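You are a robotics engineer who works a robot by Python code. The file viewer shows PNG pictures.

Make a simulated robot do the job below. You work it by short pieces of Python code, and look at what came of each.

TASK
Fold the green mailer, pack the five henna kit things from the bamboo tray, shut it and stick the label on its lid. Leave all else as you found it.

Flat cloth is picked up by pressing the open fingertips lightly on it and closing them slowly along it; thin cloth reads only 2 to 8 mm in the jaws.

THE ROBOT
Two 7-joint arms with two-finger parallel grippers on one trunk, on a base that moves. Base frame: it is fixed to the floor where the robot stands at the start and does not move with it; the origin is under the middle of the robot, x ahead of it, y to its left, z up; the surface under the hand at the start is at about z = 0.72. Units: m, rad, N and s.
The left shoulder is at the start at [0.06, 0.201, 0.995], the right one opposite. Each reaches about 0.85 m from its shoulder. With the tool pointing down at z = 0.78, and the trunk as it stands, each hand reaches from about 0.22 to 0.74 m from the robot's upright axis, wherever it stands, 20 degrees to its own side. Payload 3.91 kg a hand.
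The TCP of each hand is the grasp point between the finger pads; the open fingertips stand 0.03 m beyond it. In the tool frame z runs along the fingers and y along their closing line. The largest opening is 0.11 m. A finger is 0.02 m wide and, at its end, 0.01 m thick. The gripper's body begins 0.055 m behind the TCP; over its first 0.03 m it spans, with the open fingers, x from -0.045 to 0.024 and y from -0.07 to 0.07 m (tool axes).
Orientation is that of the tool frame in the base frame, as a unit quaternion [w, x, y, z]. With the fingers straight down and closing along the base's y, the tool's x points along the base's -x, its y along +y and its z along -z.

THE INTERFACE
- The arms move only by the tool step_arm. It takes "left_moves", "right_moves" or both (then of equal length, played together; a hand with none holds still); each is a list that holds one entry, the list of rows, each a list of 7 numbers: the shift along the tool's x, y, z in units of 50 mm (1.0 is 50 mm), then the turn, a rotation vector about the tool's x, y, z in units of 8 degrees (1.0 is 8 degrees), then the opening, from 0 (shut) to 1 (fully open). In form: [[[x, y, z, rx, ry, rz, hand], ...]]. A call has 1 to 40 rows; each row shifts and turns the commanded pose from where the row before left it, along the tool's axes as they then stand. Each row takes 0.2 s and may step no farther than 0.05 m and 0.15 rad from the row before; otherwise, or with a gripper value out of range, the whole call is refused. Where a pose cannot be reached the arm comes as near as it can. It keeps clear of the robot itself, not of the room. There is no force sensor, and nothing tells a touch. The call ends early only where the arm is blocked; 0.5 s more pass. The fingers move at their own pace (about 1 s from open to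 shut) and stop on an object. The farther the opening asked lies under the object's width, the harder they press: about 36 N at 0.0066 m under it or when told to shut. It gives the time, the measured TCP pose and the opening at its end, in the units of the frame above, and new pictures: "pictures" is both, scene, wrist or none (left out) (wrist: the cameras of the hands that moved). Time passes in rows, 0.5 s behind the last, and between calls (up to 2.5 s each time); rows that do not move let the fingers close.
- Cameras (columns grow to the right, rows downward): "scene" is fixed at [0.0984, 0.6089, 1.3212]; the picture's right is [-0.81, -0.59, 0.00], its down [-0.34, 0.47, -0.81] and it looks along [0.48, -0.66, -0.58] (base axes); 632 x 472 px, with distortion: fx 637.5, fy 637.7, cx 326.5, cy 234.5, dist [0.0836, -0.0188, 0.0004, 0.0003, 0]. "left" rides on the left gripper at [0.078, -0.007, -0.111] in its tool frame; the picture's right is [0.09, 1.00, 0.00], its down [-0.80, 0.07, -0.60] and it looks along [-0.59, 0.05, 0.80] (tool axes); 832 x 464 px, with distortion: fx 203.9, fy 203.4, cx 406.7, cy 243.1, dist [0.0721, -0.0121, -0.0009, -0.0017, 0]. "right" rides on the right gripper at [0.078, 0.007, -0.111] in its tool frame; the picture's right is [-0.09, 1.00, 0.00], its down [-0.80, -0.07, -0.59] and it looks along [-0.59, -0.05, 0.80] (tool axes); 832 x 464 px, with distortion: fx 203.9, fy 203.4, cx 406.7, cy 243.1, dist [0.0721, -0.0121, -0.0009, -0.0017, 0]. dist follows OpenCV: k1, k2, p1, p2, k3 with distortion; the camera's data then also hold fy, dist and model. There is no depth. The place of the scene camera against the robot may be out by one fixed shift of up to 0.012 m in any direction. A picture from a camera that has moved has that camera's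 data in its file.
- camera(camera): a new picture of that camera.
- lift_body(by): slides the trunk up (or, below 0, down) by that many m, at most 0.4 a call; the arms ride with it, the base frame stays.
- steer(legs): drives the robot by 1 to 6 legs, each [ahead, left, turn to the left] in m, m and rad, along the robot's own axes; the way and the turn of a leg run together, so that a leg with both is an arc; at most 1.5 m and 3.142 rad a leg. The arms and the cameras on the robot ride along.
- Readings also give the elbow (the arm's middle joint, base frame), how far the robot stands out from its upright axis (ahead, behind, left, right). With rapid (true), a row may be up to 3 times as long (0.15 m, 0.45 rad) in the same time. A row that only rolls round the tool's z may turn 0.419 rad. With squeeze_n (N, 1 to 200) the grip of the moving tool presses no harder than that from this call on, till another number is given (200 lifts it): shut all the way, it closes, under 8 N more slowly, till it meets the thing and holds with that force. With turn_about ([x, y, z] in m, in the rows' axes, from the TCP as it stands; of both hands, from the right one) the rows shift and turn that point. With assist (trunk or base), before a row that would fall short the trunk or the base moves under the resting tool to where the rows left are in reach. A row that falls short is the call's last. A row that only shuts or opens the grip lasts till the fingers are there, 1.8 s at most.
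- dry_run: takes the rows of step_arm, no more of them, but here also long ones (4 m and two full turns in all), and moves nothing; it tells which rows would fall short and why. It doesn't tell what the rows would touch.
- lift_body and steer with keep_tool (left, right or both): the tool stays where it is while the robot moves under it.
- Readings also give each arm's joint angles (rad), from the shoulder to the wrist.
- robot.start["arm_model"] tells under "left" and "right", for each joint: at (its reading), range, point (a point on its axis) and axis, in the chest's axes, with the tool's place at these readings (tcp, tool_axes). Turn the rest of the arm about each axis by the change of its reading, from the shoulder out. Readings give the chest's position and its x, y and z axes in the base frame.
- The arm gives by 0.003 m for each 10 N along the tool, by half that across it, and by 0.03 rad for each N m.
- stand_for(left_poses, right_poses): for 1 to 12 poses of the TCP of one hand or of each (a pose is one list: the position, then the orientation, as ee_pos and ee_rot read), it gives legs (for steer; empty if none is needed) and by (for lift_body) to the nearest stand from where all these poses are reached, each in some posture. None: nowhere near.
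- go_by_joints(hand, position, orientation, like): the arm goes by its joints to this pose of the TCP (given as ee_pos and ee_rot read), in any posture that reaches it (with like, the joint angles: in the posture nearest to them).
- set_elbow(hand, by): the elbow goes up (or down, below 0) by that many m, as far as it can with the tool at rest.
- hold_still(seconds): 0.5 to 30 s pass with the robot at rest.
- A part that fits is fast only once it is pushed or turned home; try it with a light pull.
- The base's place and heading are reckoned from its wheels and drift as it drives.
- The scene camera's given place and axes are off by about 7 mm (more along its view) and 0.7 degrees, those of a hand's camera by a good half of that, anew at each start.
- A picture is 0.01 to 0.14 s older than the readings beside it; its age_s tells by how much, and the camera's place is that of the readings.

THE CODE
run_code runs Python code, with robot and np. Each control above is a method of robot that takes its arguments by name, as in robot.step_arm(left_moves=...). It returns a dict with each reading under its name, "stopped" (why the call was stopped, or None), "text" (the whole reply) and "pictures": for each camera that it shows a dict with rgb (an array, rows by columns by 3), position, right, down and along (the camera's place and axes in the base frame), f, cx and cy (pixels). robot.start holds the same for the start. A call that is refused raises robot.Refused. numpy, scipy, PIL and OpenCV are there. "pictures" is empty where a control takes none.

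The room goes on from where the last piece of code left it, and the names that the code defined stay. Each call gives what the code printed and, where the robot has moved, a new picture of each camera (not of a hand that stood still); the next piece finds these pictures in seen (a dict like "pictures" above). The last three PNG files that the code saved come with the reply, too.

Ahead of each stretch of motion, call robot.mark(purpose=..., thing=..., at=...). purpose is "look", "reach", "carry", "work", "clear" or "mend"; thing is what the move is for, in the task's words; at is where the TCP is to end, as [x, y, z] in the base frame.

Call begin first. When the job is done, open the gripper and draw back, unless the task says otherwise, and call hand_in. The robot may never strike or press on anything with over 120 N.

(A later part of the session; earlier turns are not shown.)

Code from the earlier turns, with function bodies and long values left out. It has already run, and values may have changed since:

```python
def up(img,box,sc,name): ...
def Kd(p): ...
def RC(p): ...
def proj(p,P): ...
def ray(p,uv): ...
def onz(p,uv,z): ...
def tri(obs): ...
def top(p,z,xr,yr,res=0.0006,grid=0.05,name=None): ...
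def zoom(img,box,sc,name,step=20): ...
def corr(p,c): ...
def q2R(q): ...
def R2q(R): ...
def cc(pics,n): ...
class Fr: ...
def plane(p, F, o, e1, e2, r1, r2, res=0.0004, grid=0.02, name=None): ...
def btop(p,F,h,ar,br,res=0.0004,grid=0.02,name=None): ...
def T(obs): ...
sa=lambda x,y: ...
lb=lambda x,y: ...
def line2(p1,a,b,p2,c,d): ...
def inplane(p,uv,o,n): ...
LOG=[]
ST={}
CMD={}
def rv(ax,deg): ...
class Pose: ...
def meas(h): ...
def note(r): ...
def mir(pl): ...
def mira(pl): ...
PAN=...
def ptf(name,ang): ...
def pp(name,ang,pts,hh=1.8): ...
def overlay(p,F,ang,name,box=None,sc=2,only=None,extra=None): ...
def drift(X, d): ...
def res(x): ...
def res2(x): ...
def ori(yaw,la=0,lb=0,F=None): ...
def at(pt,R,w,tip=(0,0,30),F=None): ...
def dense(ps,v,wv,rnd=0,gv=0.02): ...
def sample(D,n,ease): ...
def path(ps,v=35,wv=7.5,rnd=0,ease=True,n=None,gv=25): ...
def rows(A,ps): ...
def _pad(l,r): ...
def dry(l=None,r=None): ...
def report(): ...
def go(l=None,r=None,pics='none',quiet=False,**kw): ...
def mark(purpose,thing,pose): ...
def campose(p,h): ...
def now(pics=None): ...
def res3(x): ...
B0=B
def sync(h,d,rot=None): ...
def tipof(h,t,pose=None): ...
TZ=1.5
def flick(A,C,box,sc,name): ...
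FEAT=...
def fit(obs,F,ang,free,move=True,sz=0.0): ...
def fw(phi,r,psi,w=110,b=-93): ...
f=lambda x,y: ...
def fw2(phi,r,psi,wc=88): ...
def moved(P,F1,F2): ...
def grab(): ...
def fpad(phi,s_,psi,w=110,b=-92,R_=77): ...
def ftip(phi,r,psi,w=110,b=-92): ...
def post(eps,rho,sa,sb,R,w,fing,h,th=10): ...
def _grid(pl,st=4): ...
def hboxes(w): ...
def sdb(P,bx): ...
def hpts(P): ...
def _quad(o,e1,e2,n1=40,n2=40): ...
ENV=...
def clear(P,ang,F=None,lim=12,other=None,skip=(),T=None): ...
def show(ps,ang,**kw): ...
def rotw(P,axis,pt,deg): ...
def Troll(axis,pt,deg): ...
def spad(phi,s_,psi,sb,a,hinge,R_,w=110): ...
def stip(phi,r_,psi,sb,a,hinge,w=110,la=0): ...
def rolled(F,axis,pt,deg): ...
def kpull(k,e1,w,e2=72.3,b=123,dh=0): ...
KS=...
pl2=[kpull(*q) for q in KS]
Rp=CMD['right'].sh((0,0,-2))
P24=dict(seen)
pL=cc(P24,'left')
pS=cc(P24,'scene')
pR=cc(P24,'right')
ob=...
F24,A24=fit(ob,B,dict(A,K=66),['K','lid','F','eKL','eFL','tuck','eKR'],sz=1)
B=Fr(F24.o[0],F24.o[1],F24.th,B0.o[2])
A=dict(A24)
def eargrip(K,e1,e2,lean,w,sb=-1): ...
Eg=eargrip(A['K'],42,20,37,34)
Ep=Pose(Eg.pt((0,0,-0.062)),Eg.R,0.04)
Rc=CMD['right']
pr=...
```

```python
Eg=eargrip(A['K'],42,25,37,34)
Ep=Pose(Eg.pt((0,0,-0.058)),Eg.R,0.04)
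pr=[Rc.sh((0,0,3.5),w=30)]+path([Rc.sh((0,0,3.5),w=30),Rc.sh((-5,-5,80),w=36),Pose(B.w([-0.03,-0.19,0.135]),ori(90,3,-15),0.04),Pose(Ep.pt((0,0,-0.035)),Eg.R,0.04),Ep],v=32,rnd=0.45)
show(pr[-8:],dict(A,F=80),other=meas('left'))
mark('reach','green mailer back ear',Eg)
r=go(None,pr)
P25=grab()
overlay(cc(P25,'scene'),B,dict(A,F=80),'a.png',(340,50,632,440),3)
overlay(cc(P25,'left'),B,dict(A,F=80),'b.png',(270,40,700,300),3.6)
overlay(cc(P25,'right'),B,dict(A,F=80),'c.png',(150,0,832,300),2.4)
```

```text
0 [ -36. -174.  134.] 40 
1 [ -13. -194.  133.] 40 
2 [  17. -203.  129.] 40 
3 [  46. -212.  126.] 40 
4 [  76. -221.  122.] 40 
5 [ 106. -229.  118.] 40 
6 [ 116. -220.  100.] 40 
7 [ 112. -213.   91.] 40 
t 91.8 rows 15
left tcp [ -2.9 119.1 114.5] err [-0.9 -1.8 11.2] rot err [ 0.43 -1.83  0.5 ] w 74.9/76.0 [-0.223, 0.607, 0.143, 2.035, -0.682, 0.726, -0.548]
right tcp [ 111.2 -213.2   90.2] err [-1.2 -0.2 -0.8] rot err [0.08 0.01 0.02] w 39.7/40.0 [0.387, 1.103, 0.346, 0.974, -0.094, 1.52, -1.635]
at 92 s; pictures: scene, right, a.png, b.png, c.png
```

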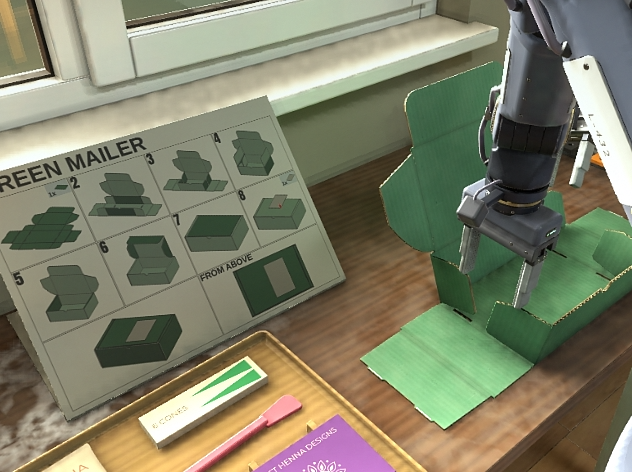

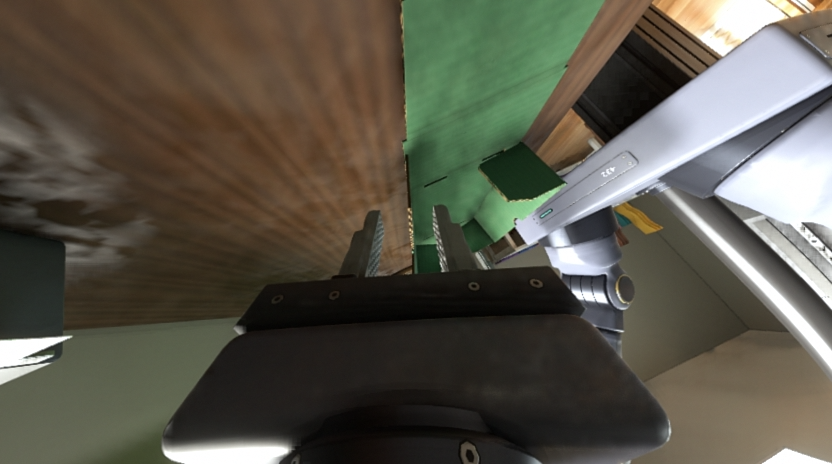

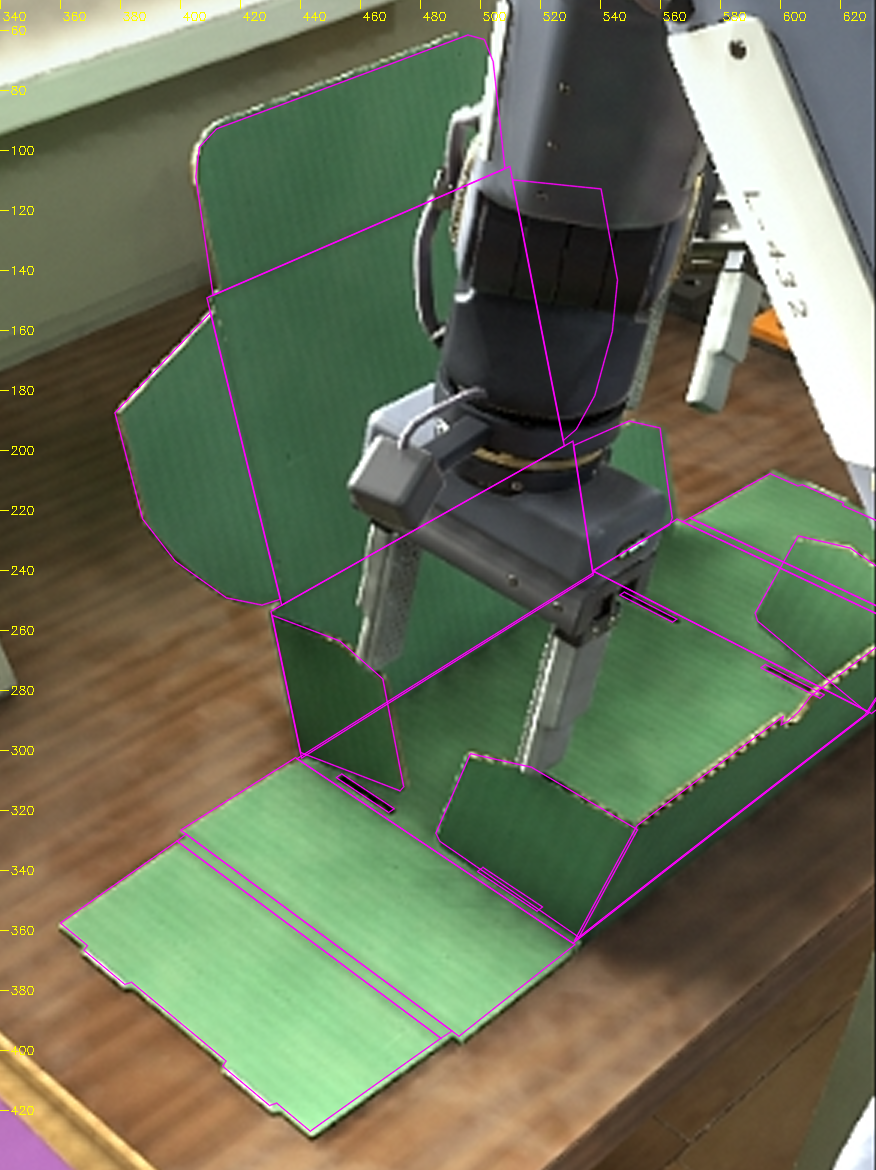

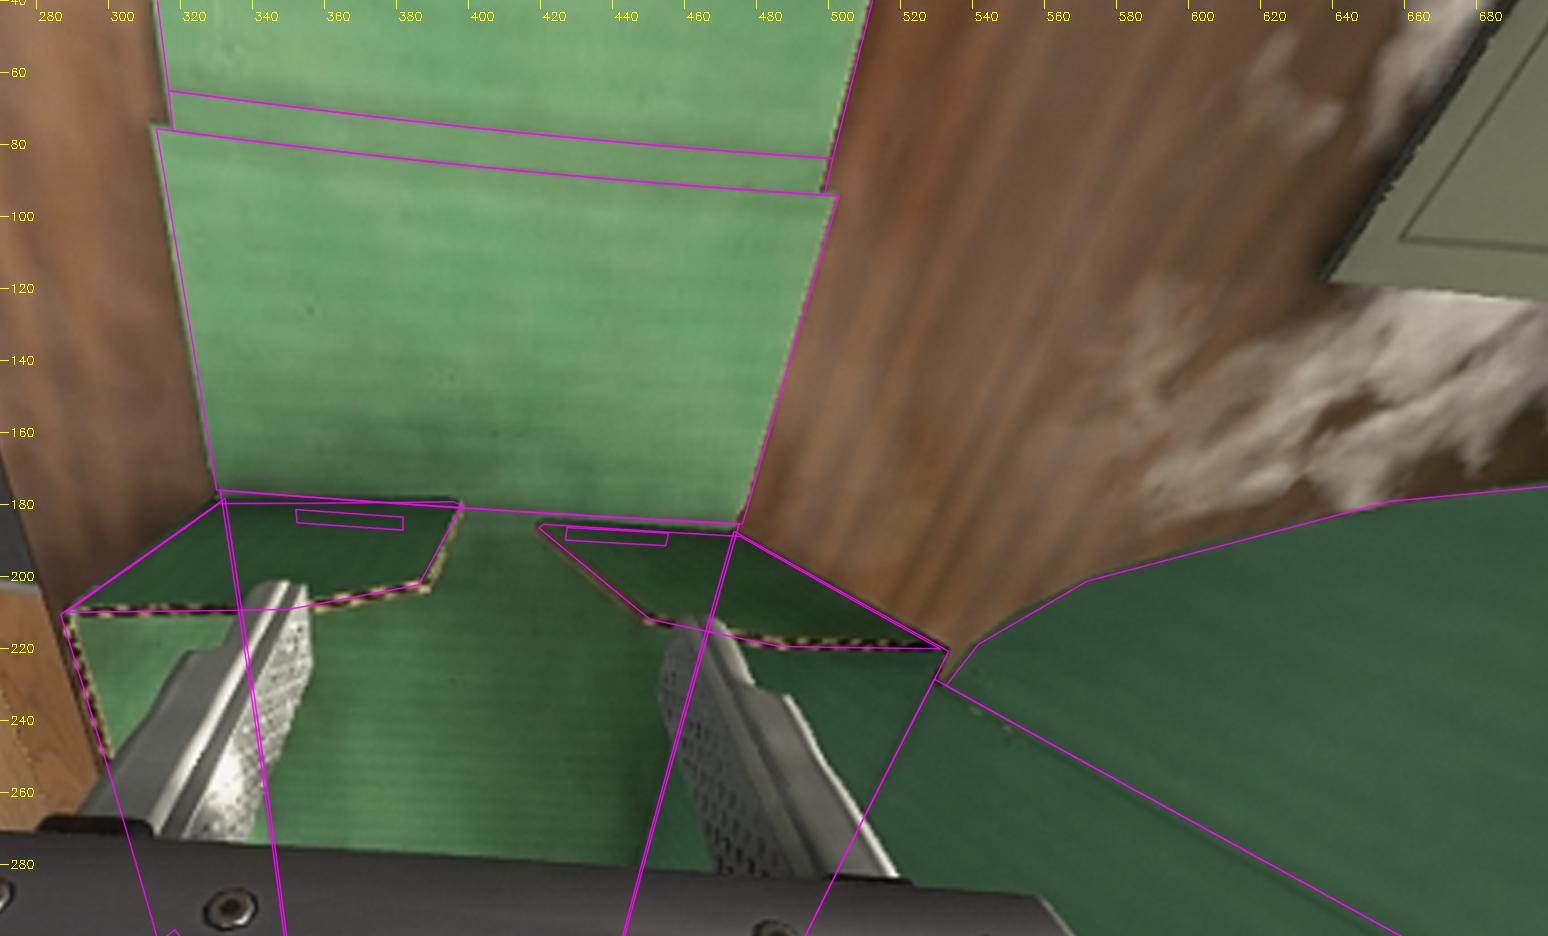

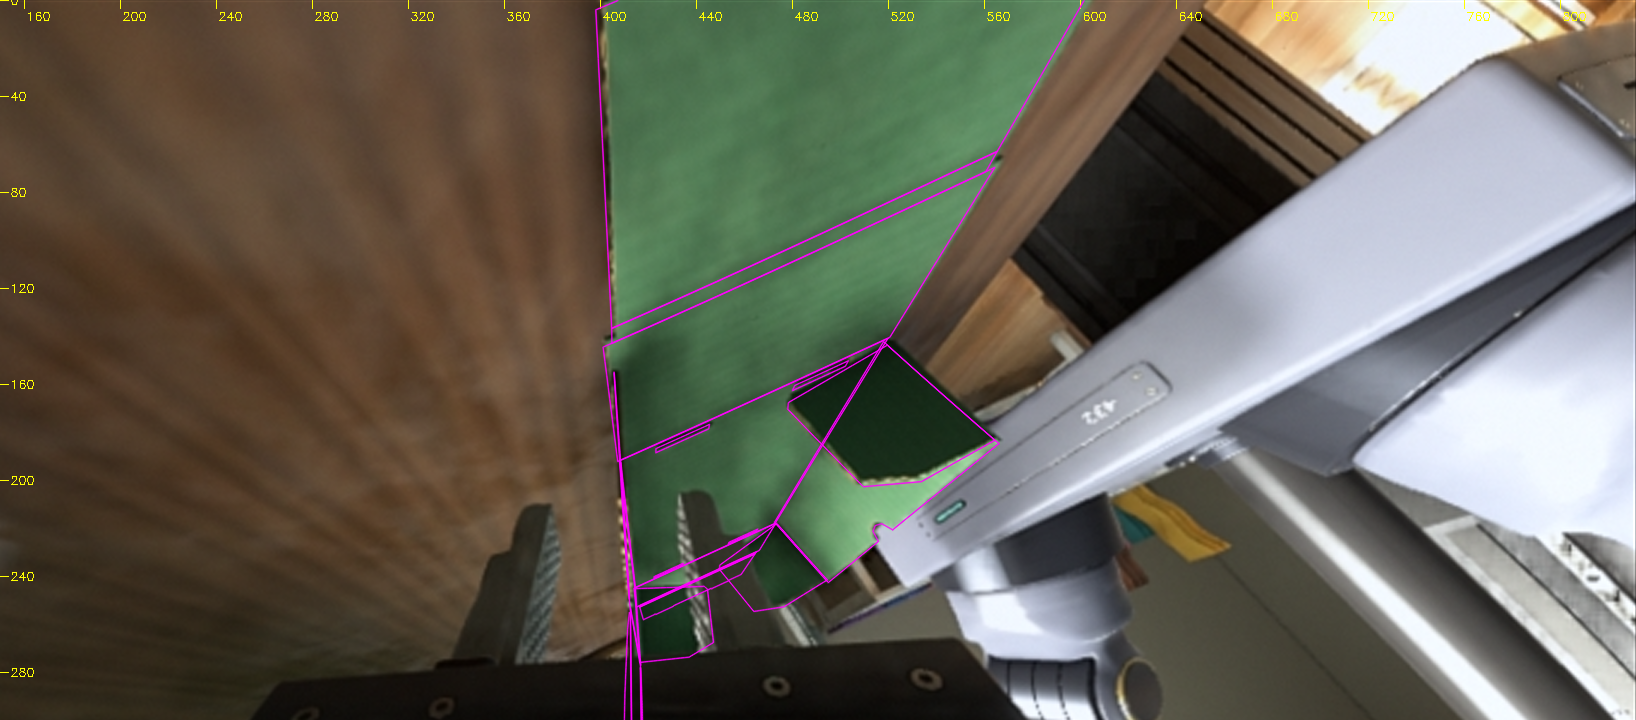

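```python
sync('right',(-1.0,0,-0.3))
K0=A['K']
Eg=eargrip(K0,42,25,37,30).sh((-1,0,0))
pr=path([CMD['right'],Eg],v=18)+[Eg.sh(w=0)]
mark('reach','green mailer back ear',Eg)
r=go(None,pr,squeeze_n=200)
if not r['stopped'] and ST['right_width']<0.005:
    Lc=CMD['left']; Lup=Lc.sh((-25,25,55),w=60)
    pl=path([Lc,Lc.sh((0,0,22)),Lup],v=16,rnd=0.4)
    Eh=CMD['right']
    pr=[Eh]*3+[rotw(Eh,(0,-1,0),(77.5,0,TZ+0.75),d).sh((0,0,-1.5)) for d in(1.5,4.5,8.5,12.5,15.5,17.5,18.5)]
    mark('work','green mailer back wall',pr[-1])
    r=go(pl,pr)
```

```text
t 93.8 rows 6
left tcp [ -3.  119.1 114.4] err [-1.  -1.8 11.1] rot err [ 0.43 -1.83  0.5 ] w 74.9/76.0 [-0.223, 0.609, 0.143, 2.035, -0.682, 0.726, -0.548]
right tcp [  93.5 -179.3   48.9] err [-0.9 -1.3  1. ] rot err [ 0.35  0.13 -0.01] w 2.3/0.0 [0.389, 1.129, 0.342, 1.114, -0.099, 1.36, -1.63]
t 96.3 rows 10
left tcp [-28.6 145.  156.9] err [-1.6 -0.9 -1.4] rot err [ 0.03 -0.32  0.5 ] w 59.7/60.0 [-0.164, 0.422, 0.209, 2.108, -0.576, 0.833, -0.66]
right tcp [  79.8 -178.4   51.3] err [ 0.7 -0.3  1.9] rot err [ 0.5   0.57 -0.07] w 2.0/0.0 [0.517, 0.97, 0.424, 1.442, -0.112, 0.974, -1.813]
at 96 s; pictures: scene, right, left
```

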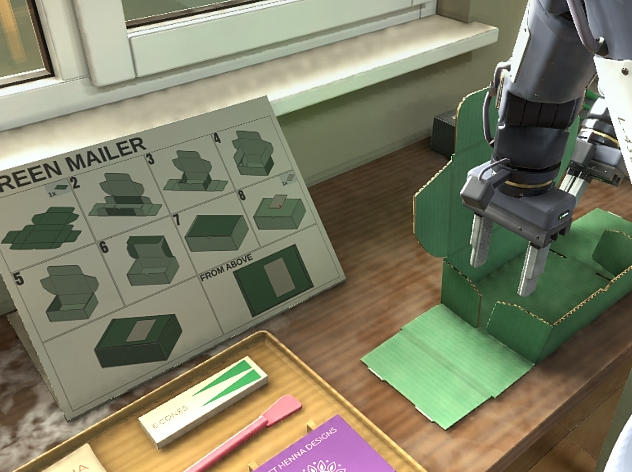

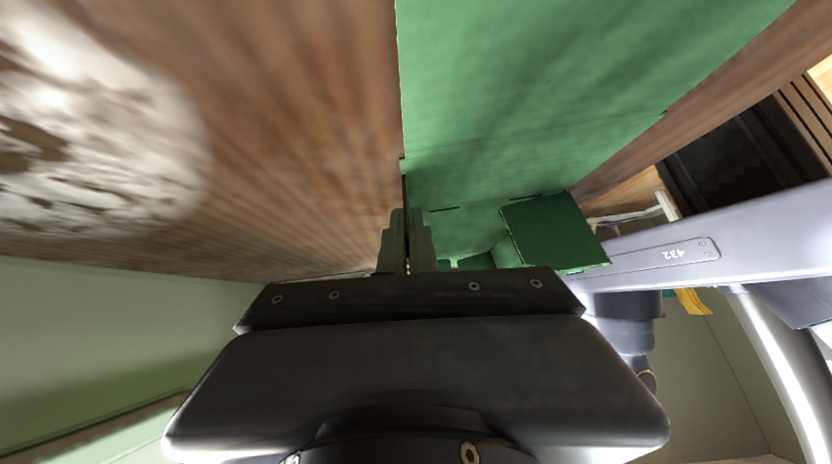

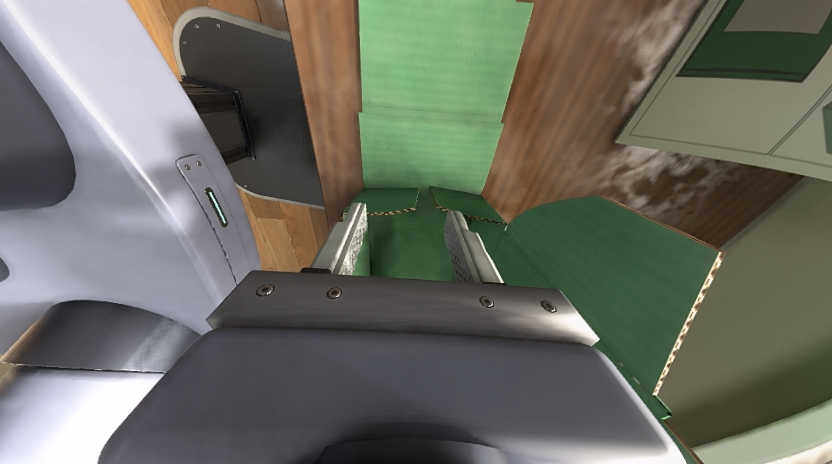

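```python
import inspect
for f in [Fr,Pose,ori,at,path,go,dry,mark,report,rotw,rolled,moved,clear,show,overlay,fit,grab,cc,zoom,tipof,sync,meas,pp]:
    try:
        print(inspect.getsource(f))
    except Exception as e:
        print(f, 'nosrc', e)
report()
```

```text
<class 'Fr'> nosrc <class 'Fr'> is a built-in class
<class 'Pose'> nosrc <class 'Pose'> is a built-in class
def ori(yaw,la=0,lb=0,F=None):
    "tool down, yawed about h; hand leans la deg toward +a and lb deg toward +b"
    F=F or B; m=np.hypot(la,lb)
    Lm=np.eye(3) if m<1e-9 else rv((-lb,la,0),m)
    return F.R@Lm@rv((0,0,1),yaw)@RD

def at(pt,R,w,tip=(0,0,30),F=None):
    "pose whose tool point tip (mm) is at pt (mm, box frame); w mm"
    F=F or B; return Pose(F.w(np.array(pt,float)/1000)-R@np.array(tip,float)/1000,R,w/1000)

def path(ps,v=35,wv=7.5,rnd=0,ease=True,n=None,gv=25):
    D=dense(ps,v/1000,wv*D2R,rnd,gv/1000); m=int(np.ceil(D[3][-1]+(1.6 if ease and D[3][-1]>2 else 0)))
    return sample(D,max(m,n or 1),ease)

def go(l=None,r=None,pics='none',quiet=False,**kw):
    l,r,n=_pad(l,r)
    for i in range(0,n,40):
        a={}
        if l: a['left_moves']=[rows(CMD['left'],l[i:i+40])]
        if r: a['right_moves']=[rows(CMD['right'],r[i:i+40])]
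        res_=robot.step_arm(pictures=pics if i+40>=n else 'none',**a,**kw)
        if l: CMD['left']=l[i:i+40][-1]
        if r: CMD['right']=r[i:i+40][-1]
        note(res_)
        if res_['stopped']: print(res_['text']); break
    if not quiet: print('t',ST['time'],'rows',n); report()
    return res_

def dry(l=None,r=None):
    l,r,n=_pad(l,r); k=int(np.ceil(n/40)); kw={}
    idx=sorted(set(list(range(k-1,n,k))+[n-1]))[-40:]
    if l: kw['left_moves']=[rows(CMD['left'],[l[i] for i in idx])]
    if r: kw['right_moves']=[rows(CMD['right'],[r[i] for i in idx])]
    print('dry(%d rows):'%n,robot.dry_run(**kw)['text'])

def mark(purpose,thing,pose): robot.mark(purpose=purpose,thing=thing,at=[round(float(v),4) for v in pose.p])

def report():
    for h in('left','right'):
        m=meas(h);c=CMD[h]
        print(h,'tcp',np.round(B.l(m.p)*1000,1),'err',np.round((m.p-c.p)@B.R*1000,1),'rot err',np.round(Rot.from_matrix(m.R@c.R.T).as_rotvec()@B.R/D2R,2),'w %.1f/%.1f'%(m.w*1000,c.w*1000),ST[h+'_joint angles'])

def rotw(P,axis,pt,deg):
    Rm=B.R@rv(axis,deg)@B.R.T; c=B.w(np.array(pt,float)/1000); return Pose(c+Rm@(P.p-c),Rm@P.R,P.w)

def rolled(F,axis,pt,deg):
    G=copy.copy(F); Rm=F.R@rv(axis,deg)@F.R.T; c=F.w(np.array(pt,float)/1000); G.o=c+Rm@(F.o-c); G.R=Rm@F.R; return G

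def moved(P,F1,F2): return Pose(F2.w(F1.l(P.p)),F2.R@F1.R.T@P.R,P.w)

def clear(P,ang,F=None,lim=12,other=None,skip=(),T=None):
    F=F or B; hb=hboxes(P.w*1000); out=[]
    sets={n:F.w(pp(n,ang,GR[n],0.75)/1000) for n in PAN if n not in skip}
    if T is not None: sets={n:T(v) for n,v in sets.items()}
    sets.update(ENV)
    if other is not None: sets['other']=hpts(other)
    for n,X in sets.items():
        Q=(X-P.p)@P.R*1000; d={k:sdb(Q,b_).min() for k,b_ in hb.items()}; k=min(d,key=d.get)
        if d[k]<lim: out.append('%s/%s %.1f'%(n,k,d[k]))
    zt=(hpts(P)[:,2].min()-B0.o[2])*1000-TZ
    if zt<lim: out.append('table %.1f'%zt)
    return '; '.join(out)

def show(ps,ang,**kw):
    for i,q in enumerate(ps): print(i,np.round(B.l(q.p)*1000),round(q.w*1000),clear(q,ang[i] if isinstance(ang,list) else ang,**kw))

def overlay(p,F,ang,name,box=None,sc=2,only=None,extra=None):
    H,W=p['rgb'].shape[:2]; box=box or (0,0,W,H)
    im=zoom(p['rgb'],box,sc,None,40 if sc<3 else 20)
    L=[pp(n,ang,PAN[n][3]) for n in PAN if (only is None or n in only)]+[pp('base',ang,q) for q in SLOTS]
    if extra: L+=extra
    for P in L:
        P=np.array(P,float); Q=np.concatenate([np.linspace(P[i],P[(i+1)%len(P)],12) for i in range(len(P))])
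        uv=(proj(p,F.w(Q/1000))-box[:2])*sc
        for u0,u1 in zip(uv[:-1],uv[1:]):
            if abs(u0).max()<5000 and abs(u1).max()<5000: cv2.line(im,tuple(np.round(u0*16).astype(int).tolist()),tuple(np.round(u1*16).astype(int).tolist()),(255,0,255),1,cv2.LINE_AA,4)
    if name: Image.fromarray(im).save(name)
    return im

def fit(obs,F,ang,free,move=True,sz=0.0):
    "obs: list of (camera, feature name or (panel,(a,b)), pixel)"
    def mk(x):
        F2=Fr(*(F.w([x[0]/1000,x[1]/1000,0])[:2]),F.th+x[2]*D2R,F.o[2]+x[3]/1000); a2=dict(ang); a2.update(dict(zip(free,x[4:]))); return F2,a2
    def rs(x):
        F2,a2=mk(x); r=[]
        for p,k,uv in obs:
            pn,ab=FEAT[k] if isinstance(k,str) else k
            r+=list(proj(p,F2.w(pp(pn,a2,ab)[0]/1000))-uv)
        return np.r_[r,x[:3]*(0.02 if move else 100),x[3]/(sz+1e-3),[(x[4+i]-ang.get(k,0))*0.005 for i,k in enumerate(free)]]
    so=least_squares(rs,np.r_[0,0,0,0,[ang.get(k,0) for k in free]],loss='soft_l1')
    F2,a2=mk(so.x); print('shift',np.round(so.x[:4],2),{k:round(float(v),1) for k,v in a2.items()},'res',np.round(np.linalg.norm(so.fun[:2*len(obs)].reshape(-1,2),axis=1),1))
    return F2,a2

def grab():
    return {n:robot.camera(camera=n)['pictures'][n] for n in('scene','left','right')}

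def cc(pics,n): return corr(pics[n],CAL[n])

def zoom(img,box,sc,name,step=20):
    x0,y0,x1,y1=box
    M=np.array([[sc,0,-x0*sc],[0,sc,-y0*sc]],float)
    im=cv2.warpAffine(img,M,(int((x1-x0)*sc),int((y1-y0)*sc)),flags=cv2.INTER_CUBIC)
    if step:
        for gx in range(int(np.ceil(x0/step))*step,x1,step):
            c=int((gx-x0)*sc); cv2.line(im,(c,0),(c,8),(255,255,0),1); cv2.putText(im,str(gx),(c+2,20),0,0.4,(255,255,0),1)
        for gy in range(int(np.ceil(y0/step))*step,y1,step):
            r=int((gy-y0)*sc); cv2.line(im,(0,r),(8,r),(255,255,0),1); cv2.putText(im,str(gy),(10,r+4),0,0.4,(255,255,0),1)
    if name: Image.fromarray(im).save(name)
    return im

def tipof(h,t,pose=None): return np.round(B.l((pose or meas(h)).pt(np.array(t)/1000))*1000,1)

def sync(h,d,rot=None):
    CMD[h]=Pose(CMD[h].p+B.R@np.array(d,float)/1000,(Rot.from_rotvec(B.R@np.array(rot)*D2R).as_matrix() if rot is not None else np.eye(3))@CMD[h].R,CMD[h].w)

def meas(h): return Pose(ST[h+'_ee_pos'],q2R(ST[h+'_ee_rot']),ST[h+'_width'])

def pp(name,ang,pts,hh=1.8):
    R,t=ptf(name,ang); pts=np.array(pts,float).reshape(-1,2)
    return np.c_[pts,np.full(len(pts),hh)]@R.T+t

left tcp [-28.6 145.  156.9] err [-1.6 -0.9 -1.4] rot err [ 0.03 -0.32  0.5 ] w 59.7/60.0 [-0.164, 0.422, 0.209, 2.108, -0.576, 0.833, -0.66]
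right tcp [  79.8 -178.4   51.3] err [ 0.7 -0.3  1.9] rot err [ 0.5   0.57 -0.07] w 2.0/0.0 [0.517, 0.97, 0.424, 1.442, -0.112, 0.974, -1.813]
at 96 s; pictures: none, as the robot has not moved
```

```python
A={'F':81,'eFL':82,'eFR':81,'eKL':82,'K':86}
G=grab()
overlay(cc(G,'scene'),B,A,'s.png',sc=2)
overlay(cc(G,'left'),B,A,'l.png',sc=1.6)
overlay(cc(G,'right'),B,A,'r.png',sc=1.6)
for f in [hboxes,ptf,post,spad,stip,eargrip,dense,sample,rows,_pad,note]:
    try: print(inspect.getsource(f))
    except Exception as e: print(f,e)
print(PAN); print(FEAT)
```

```text
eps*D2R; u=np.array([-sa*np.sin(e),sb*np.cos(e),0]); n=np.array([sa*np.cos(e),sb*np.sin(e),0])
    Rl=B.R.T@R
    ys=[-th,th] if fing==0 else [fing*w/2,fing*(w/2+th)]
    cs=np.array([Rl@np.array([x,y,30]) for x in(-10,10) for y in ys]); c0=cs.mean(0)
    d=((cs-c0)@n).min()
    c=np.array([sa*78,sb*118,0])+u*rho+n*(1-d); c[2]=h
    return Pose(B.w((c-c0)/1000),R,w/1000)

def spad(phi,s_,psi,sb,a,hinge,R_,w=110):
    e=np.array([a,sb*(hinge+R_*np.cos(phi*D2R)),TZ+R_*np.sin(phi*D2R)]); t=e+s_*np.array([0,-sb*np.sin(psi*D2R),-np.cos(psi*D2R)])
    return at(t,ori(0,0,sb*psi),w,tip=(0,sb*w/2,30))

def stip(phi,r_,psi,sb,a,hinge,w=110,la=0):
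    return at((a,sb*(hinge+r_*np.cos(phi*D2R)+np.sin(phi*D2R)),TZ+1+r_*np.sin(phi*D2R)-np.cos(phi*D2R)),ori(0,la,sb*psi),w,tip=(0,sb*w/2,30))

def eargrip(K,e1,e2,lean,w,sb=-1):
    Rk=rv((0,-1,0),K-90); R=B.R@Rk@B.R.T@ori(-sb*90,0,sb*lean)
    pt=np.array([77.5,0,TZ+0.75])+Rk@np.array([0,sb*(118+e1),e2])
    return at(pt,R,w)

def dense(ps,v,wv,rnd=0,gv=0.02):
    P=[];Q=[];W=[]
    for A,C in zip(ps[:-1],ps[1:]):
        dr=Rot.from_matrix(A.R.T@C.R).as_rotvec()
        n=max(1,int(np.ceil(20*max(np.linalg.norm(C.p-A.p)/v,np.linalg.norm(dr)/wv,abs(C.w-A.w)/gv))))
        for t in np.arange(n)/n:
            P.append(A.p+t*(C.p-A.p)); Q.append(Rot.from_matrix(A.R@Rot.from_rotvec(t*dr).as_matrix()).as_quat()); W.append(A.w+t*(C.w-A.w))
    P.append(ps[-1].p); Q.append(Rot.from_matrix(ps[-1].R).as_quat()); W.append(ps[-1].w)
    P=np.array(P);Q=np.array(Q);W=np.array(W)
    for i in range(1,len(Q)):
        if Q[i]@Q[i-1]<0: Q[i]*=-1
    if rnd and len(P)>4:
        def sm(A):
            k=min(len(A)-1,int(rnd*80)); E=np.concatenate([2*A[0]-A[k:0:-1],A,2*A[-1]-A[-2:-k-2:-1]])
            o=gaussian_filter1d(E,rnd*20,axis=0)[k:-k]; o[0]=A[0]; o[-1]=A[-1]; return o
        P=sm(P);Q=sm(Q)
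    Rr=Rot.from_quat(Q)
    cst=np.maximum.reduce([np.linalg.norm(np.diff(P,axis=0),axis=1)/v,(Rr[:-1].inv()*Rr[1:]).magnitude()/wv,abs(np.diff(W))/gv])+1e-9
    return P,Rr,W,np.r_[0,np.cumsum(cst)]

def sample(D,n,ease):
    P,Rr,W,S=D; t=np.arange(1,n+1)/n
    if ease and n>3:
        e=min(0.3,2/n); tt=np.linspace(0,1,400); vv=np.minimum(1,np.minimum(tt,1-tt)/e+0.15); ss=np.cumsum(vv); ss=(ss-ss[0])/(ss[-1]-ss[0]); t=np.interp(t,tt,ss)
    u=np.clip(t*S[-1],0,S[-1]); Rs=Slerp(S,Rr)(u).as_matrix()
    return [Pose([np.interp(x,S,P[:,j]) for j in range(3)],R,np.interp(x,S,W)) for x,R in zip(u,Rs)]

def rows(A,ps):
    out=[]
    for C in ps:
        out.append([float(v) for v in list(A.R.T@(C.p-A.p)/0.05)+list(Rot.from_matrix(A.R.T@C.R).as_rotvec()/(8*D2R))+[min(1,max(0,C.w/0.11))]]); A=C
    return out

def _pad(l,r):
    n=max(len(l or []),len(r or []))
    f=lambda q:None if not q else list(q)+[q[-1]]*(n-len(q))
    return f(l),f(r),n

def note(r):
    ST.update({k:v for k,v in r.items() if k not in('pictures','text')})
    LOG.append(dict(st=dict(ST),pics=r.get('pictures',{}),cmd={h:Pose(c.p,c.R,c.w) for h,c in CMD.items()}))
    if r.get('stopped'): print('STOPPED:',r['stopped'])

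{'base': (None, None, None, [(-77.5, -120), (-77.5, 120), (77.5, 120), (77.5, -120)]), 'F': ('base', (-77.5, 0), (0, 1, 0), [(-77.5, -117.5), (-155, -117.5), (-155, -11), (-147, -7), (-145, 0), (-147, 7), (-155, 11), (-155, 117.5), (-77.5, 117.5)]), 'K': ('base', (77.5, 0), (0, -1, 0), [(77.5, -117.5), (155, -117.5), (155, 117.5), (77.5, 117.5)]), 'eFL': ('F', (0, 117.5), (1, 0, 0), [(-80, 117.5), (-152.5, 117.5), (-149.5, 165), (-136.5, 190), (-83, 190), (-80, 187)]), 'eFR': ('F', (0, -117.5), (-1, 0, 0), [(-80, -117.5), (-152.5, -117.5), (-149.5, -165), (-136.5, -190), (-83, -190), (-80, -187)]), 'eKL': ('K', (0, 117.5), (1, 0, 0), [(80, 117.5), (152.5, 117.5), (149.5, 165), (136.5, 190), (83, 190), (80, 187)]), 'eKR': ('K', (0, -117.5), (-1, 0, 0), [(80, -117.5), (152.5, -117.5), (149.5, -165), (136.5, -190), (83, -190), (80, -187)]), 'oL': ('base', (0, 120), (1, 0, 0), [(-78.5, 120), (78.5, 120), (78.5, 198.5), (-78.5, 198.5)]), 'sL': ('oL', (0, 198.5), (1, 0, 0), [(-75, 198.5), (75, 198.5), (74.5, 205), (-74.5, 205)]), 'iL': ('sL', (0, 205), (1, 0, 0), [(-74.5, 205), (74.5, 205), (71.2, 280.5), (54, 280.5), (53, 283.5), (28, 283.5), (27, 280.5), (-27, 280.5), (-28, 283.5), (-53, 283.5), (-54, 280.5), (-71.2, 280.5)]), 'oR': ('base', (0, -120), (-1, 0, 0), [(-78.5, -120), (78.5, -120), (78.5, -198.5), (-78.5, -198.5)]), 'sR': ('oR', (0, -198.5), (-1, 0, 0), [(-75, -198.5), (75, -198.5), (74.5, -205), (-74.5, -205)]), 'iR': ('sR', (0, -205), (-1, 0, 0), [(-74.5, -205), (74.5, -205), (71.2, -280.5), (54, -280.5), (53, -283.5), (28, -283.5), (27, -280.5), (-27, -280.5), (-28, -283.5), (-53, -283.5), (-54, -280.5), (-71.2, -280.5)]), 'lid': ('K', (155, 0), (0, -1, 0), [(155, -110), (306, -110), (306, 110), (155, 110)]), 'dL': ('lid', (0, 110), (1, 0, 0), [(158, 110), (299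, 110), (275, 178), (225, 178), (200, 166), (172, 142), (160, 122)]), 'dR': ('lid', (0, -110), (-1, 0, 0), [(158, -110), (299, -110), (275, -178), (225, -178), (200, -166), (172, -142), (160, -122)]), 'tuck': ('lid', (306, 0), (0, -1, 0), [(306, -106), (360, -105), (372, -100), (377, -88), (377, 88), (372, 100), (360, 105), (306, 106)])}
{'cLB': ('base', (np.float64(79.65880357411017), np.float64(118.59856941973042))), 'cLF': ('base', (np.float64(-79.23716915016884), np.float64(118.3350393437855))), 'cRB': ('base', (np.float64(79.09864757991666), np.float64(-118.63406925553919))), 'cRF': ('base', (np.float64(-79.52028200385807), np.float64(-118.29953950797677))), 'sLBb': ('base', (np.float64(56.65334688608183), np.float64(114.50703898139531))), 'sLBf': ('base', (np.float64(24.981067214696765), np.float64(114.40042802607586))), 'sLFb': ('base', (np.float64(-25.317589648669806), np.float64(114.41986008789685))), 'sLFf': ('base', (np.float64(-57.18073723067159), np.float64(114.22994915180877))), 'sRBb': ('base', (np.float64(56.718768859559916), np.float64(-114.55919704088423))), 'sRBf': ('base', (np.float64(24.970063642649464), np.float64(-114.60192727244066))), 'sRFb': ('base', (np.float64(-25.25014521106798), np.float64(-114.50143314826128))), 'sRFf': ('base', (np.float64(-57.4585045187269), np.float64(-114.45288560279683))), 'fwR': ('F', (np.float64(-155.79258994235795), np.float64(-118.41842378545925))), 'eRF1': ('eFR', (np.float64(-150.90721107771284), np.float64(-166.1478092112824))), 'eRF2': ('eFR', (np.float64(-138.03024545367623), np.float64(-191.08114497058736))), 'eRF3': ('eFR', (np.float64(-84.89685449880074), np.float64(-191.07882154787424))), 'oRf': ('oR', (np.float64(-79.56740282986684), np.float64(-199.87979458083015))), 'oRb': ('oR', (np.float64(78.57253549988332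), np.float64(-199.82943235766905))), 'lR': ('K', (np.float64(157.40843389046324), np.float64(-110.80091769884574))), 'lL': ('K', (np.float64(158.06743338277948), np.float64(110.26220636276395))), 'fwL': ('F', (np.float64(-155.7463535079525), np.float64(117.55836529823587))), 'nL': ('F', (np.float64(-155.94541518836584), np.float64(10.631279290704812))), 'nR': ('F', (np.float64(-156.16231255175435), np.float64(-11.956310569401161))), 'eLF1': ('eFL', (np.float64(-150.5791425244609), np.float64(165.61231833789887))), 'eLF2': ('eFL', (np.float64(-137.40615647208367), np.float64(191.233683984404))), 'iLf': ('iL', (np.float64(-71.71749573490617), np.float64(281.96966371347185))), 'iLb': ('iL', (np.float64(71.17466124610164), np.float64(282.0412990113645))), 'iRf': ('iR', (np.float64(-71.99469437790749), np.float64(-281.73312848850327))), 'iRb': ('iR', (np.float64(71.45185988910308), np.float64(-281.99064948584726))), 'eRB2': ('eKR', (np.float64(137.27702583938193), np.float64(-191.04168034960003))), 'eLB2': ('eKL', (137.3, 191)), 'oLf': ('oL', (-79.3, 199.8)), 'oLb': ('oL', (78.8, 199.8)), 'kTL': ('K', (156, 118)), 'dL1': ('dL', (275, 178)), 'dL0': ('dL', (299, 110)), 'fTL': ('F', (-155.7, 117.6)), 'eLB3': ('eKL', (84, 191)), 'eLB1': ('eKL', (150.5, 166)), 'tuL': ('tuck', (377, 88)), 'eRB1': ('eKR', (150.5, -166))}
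at 96 s; pictures: s.png, l.png, r.png
```

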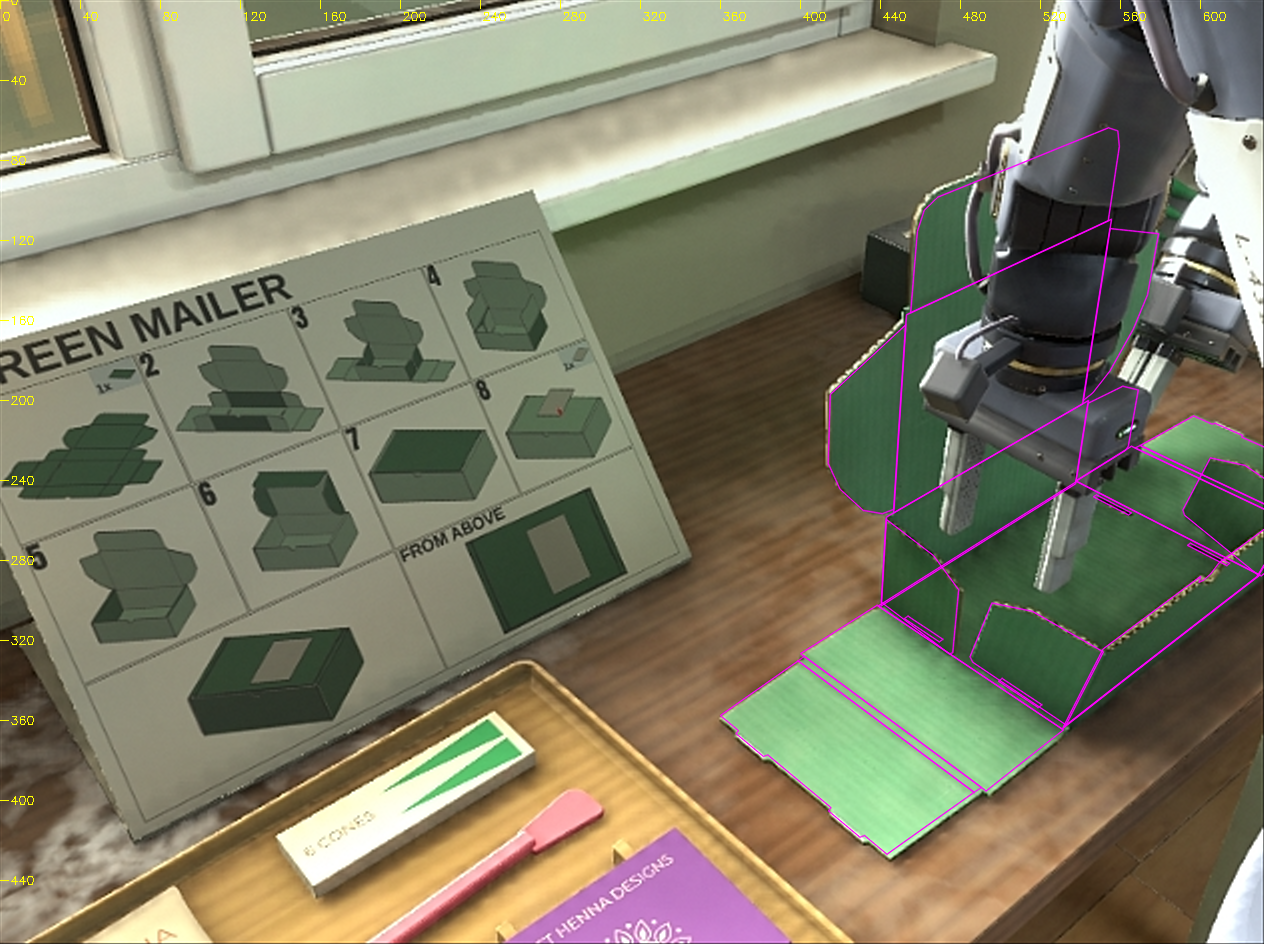

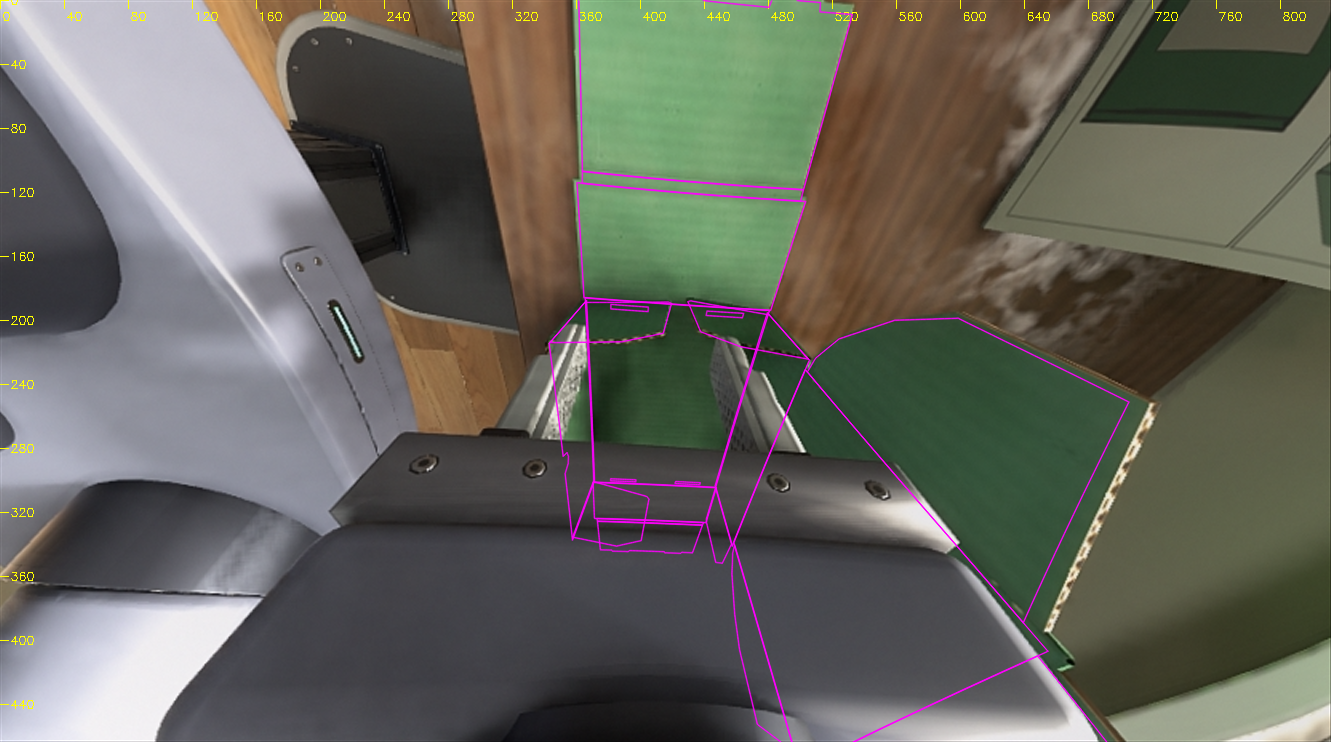

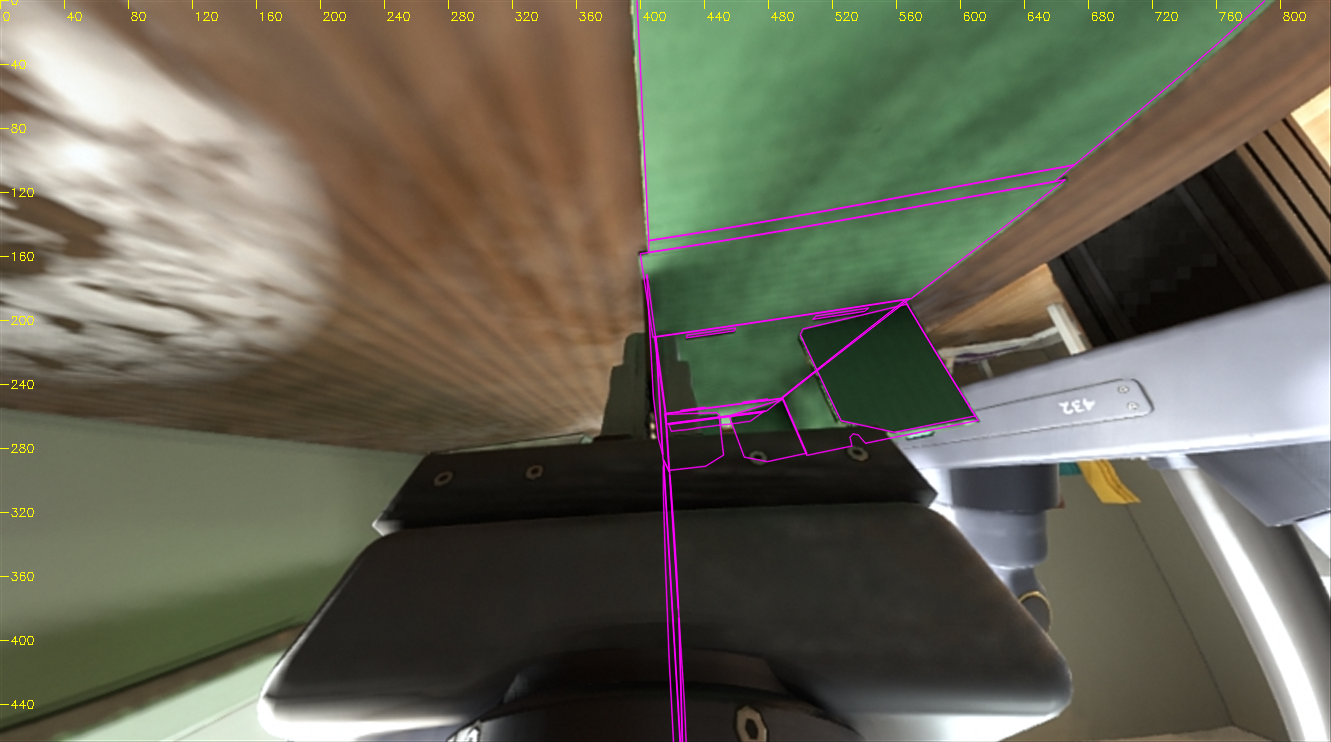

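```python
print(list(ENV))
for k,v in ENV.items():
    q=B.l(v)*1000; print(k,np.round(q.min(0)),np.round(q.max(0)))
S=cc(G,'scene')
for uv in [(262,331),(300,362),(425,470),(230,340)]:
    print(uv,np.round(B.l(onz(S,uv,B.o[2]+0.02))*1000),np.round(onz(S,uv,B.o[2]+0.02),3))
def nose(b,h,lean=35,w=0,a=22,sb=1,la=0):
    return at((a,sb*b,h),ori(0,la,sb*lean),w,tip=(0,-sb*(w/2+10),30))
L0=CMD['left']
Lw=[L0,nose(250,150,20,20,a=0),nose(305,70,35,0,a=15),nose(296,24),nose(269.7,16)]
Lw[1]=at((0,235,135),ori(-50,0,15),25)
Lw[2]=at((15,312,70),ori(-10,0,30),0)
lp=path(Lw,v=40,wv=8,rnd=0.6)
Ft=rolled(B,(1,0,0),(0,-119,1),8.5)
print(len(lp))
show(lp,A,F=Ft,lim=15)
dry(lp,path([CMD['right'],rotw(CMD['right'],(1,0,0),(0,-119,1),8.5)],n=6))
```

```text
['card', 'disp', 'sill']
card [206. 176.   2.] [408. 603. 237.]
disp [ 304. -361.    2.] [ 415. -232.   69.]
sill [ 414. -556.  186.] [479. 454. 210.]
(262, 331) [[178. 360.  20.]] [[0.542 0.168 0.739]]
(300, 362) [[102. 356.  20.]] [[0.466 0.181 0.739]]
(425, 470) [[-104.  349.   20.]] [[0.264 0.221 0.739]]
(230, 340) [[192. 401.  20.]] [[0.564 0.206 0.739]]
15
0 [-25. 153. 159.] 58 
1 [-21. 167. 160.] 52 
2 [-17. 184. 160.] 46 
3 [-12. 200. 161.] 40 
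4 [ -7. 216. 162.] 34 
5 [ -3. 233. 163.] 29 
6 [  1. 249. 158.] 23 
7 [  4. 264. 147.] 19 
8 [  6. 278. 135.] 14 
9 [  9. 293. 123.] 10 
10 [ 12. 308. 111.] 6 
11 [ 14. 320.  97.] 1 
12 [ 18. 322.  70.] 0 
13 [ 21. 307.  43.] 0 table 11.0
14 [ 22. 295.  35.] 0 iL/fin- 12.7; table 3.0
dry(15 rows): every row is in reach
at 96 s; pictures: scene
```

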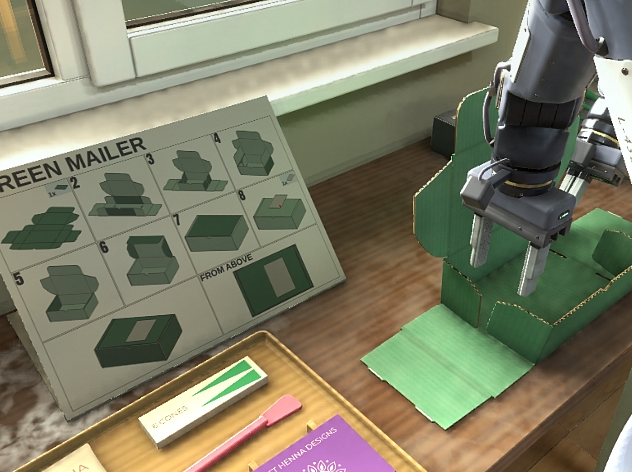

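```python
for h_ in (10,20,30,40): print(h_,np.round(B.l(onz(S,(339,415),B.o[2]+h_/1000))*1000),np.round(B.l(onz(S,(290,396),B.o[2]+h_/1000))*1000))
idx=[i for i,e in enumerate(LOG) if e['pics']]
print([(i,list(LOG[i]['pics']),LOG[i]['st']['time']) for i in idx])
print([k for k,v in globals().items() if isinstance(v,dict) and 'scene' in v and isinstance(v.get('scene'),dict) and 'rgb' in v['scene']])
st=robot.start['pictures']; print(list(st))
zoom(st['left']['rgb'],(0,0,832,464),1.6,'a.png',40)
zoom(st['scene']['rgb'],(0,0,632,472),2,'b.png',40);
```

```text
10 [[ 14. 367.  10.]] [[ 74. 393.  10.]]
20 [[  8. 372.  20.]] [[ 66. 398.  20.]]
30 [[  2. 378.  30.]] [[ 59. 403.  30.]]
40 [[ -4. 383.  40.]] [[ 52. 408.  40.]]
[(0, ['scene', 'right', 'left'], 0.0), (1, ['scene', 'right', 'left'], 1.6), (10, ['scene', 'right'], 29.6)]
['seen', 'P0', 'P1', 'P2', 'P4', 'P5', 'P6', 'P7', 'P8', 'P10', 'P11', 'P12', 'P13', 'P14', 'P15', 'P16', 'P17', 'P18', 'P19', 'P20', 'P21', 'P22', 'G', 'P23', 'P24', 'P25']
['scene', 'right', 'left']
at 96 s; pictures: a.png, b.png
```

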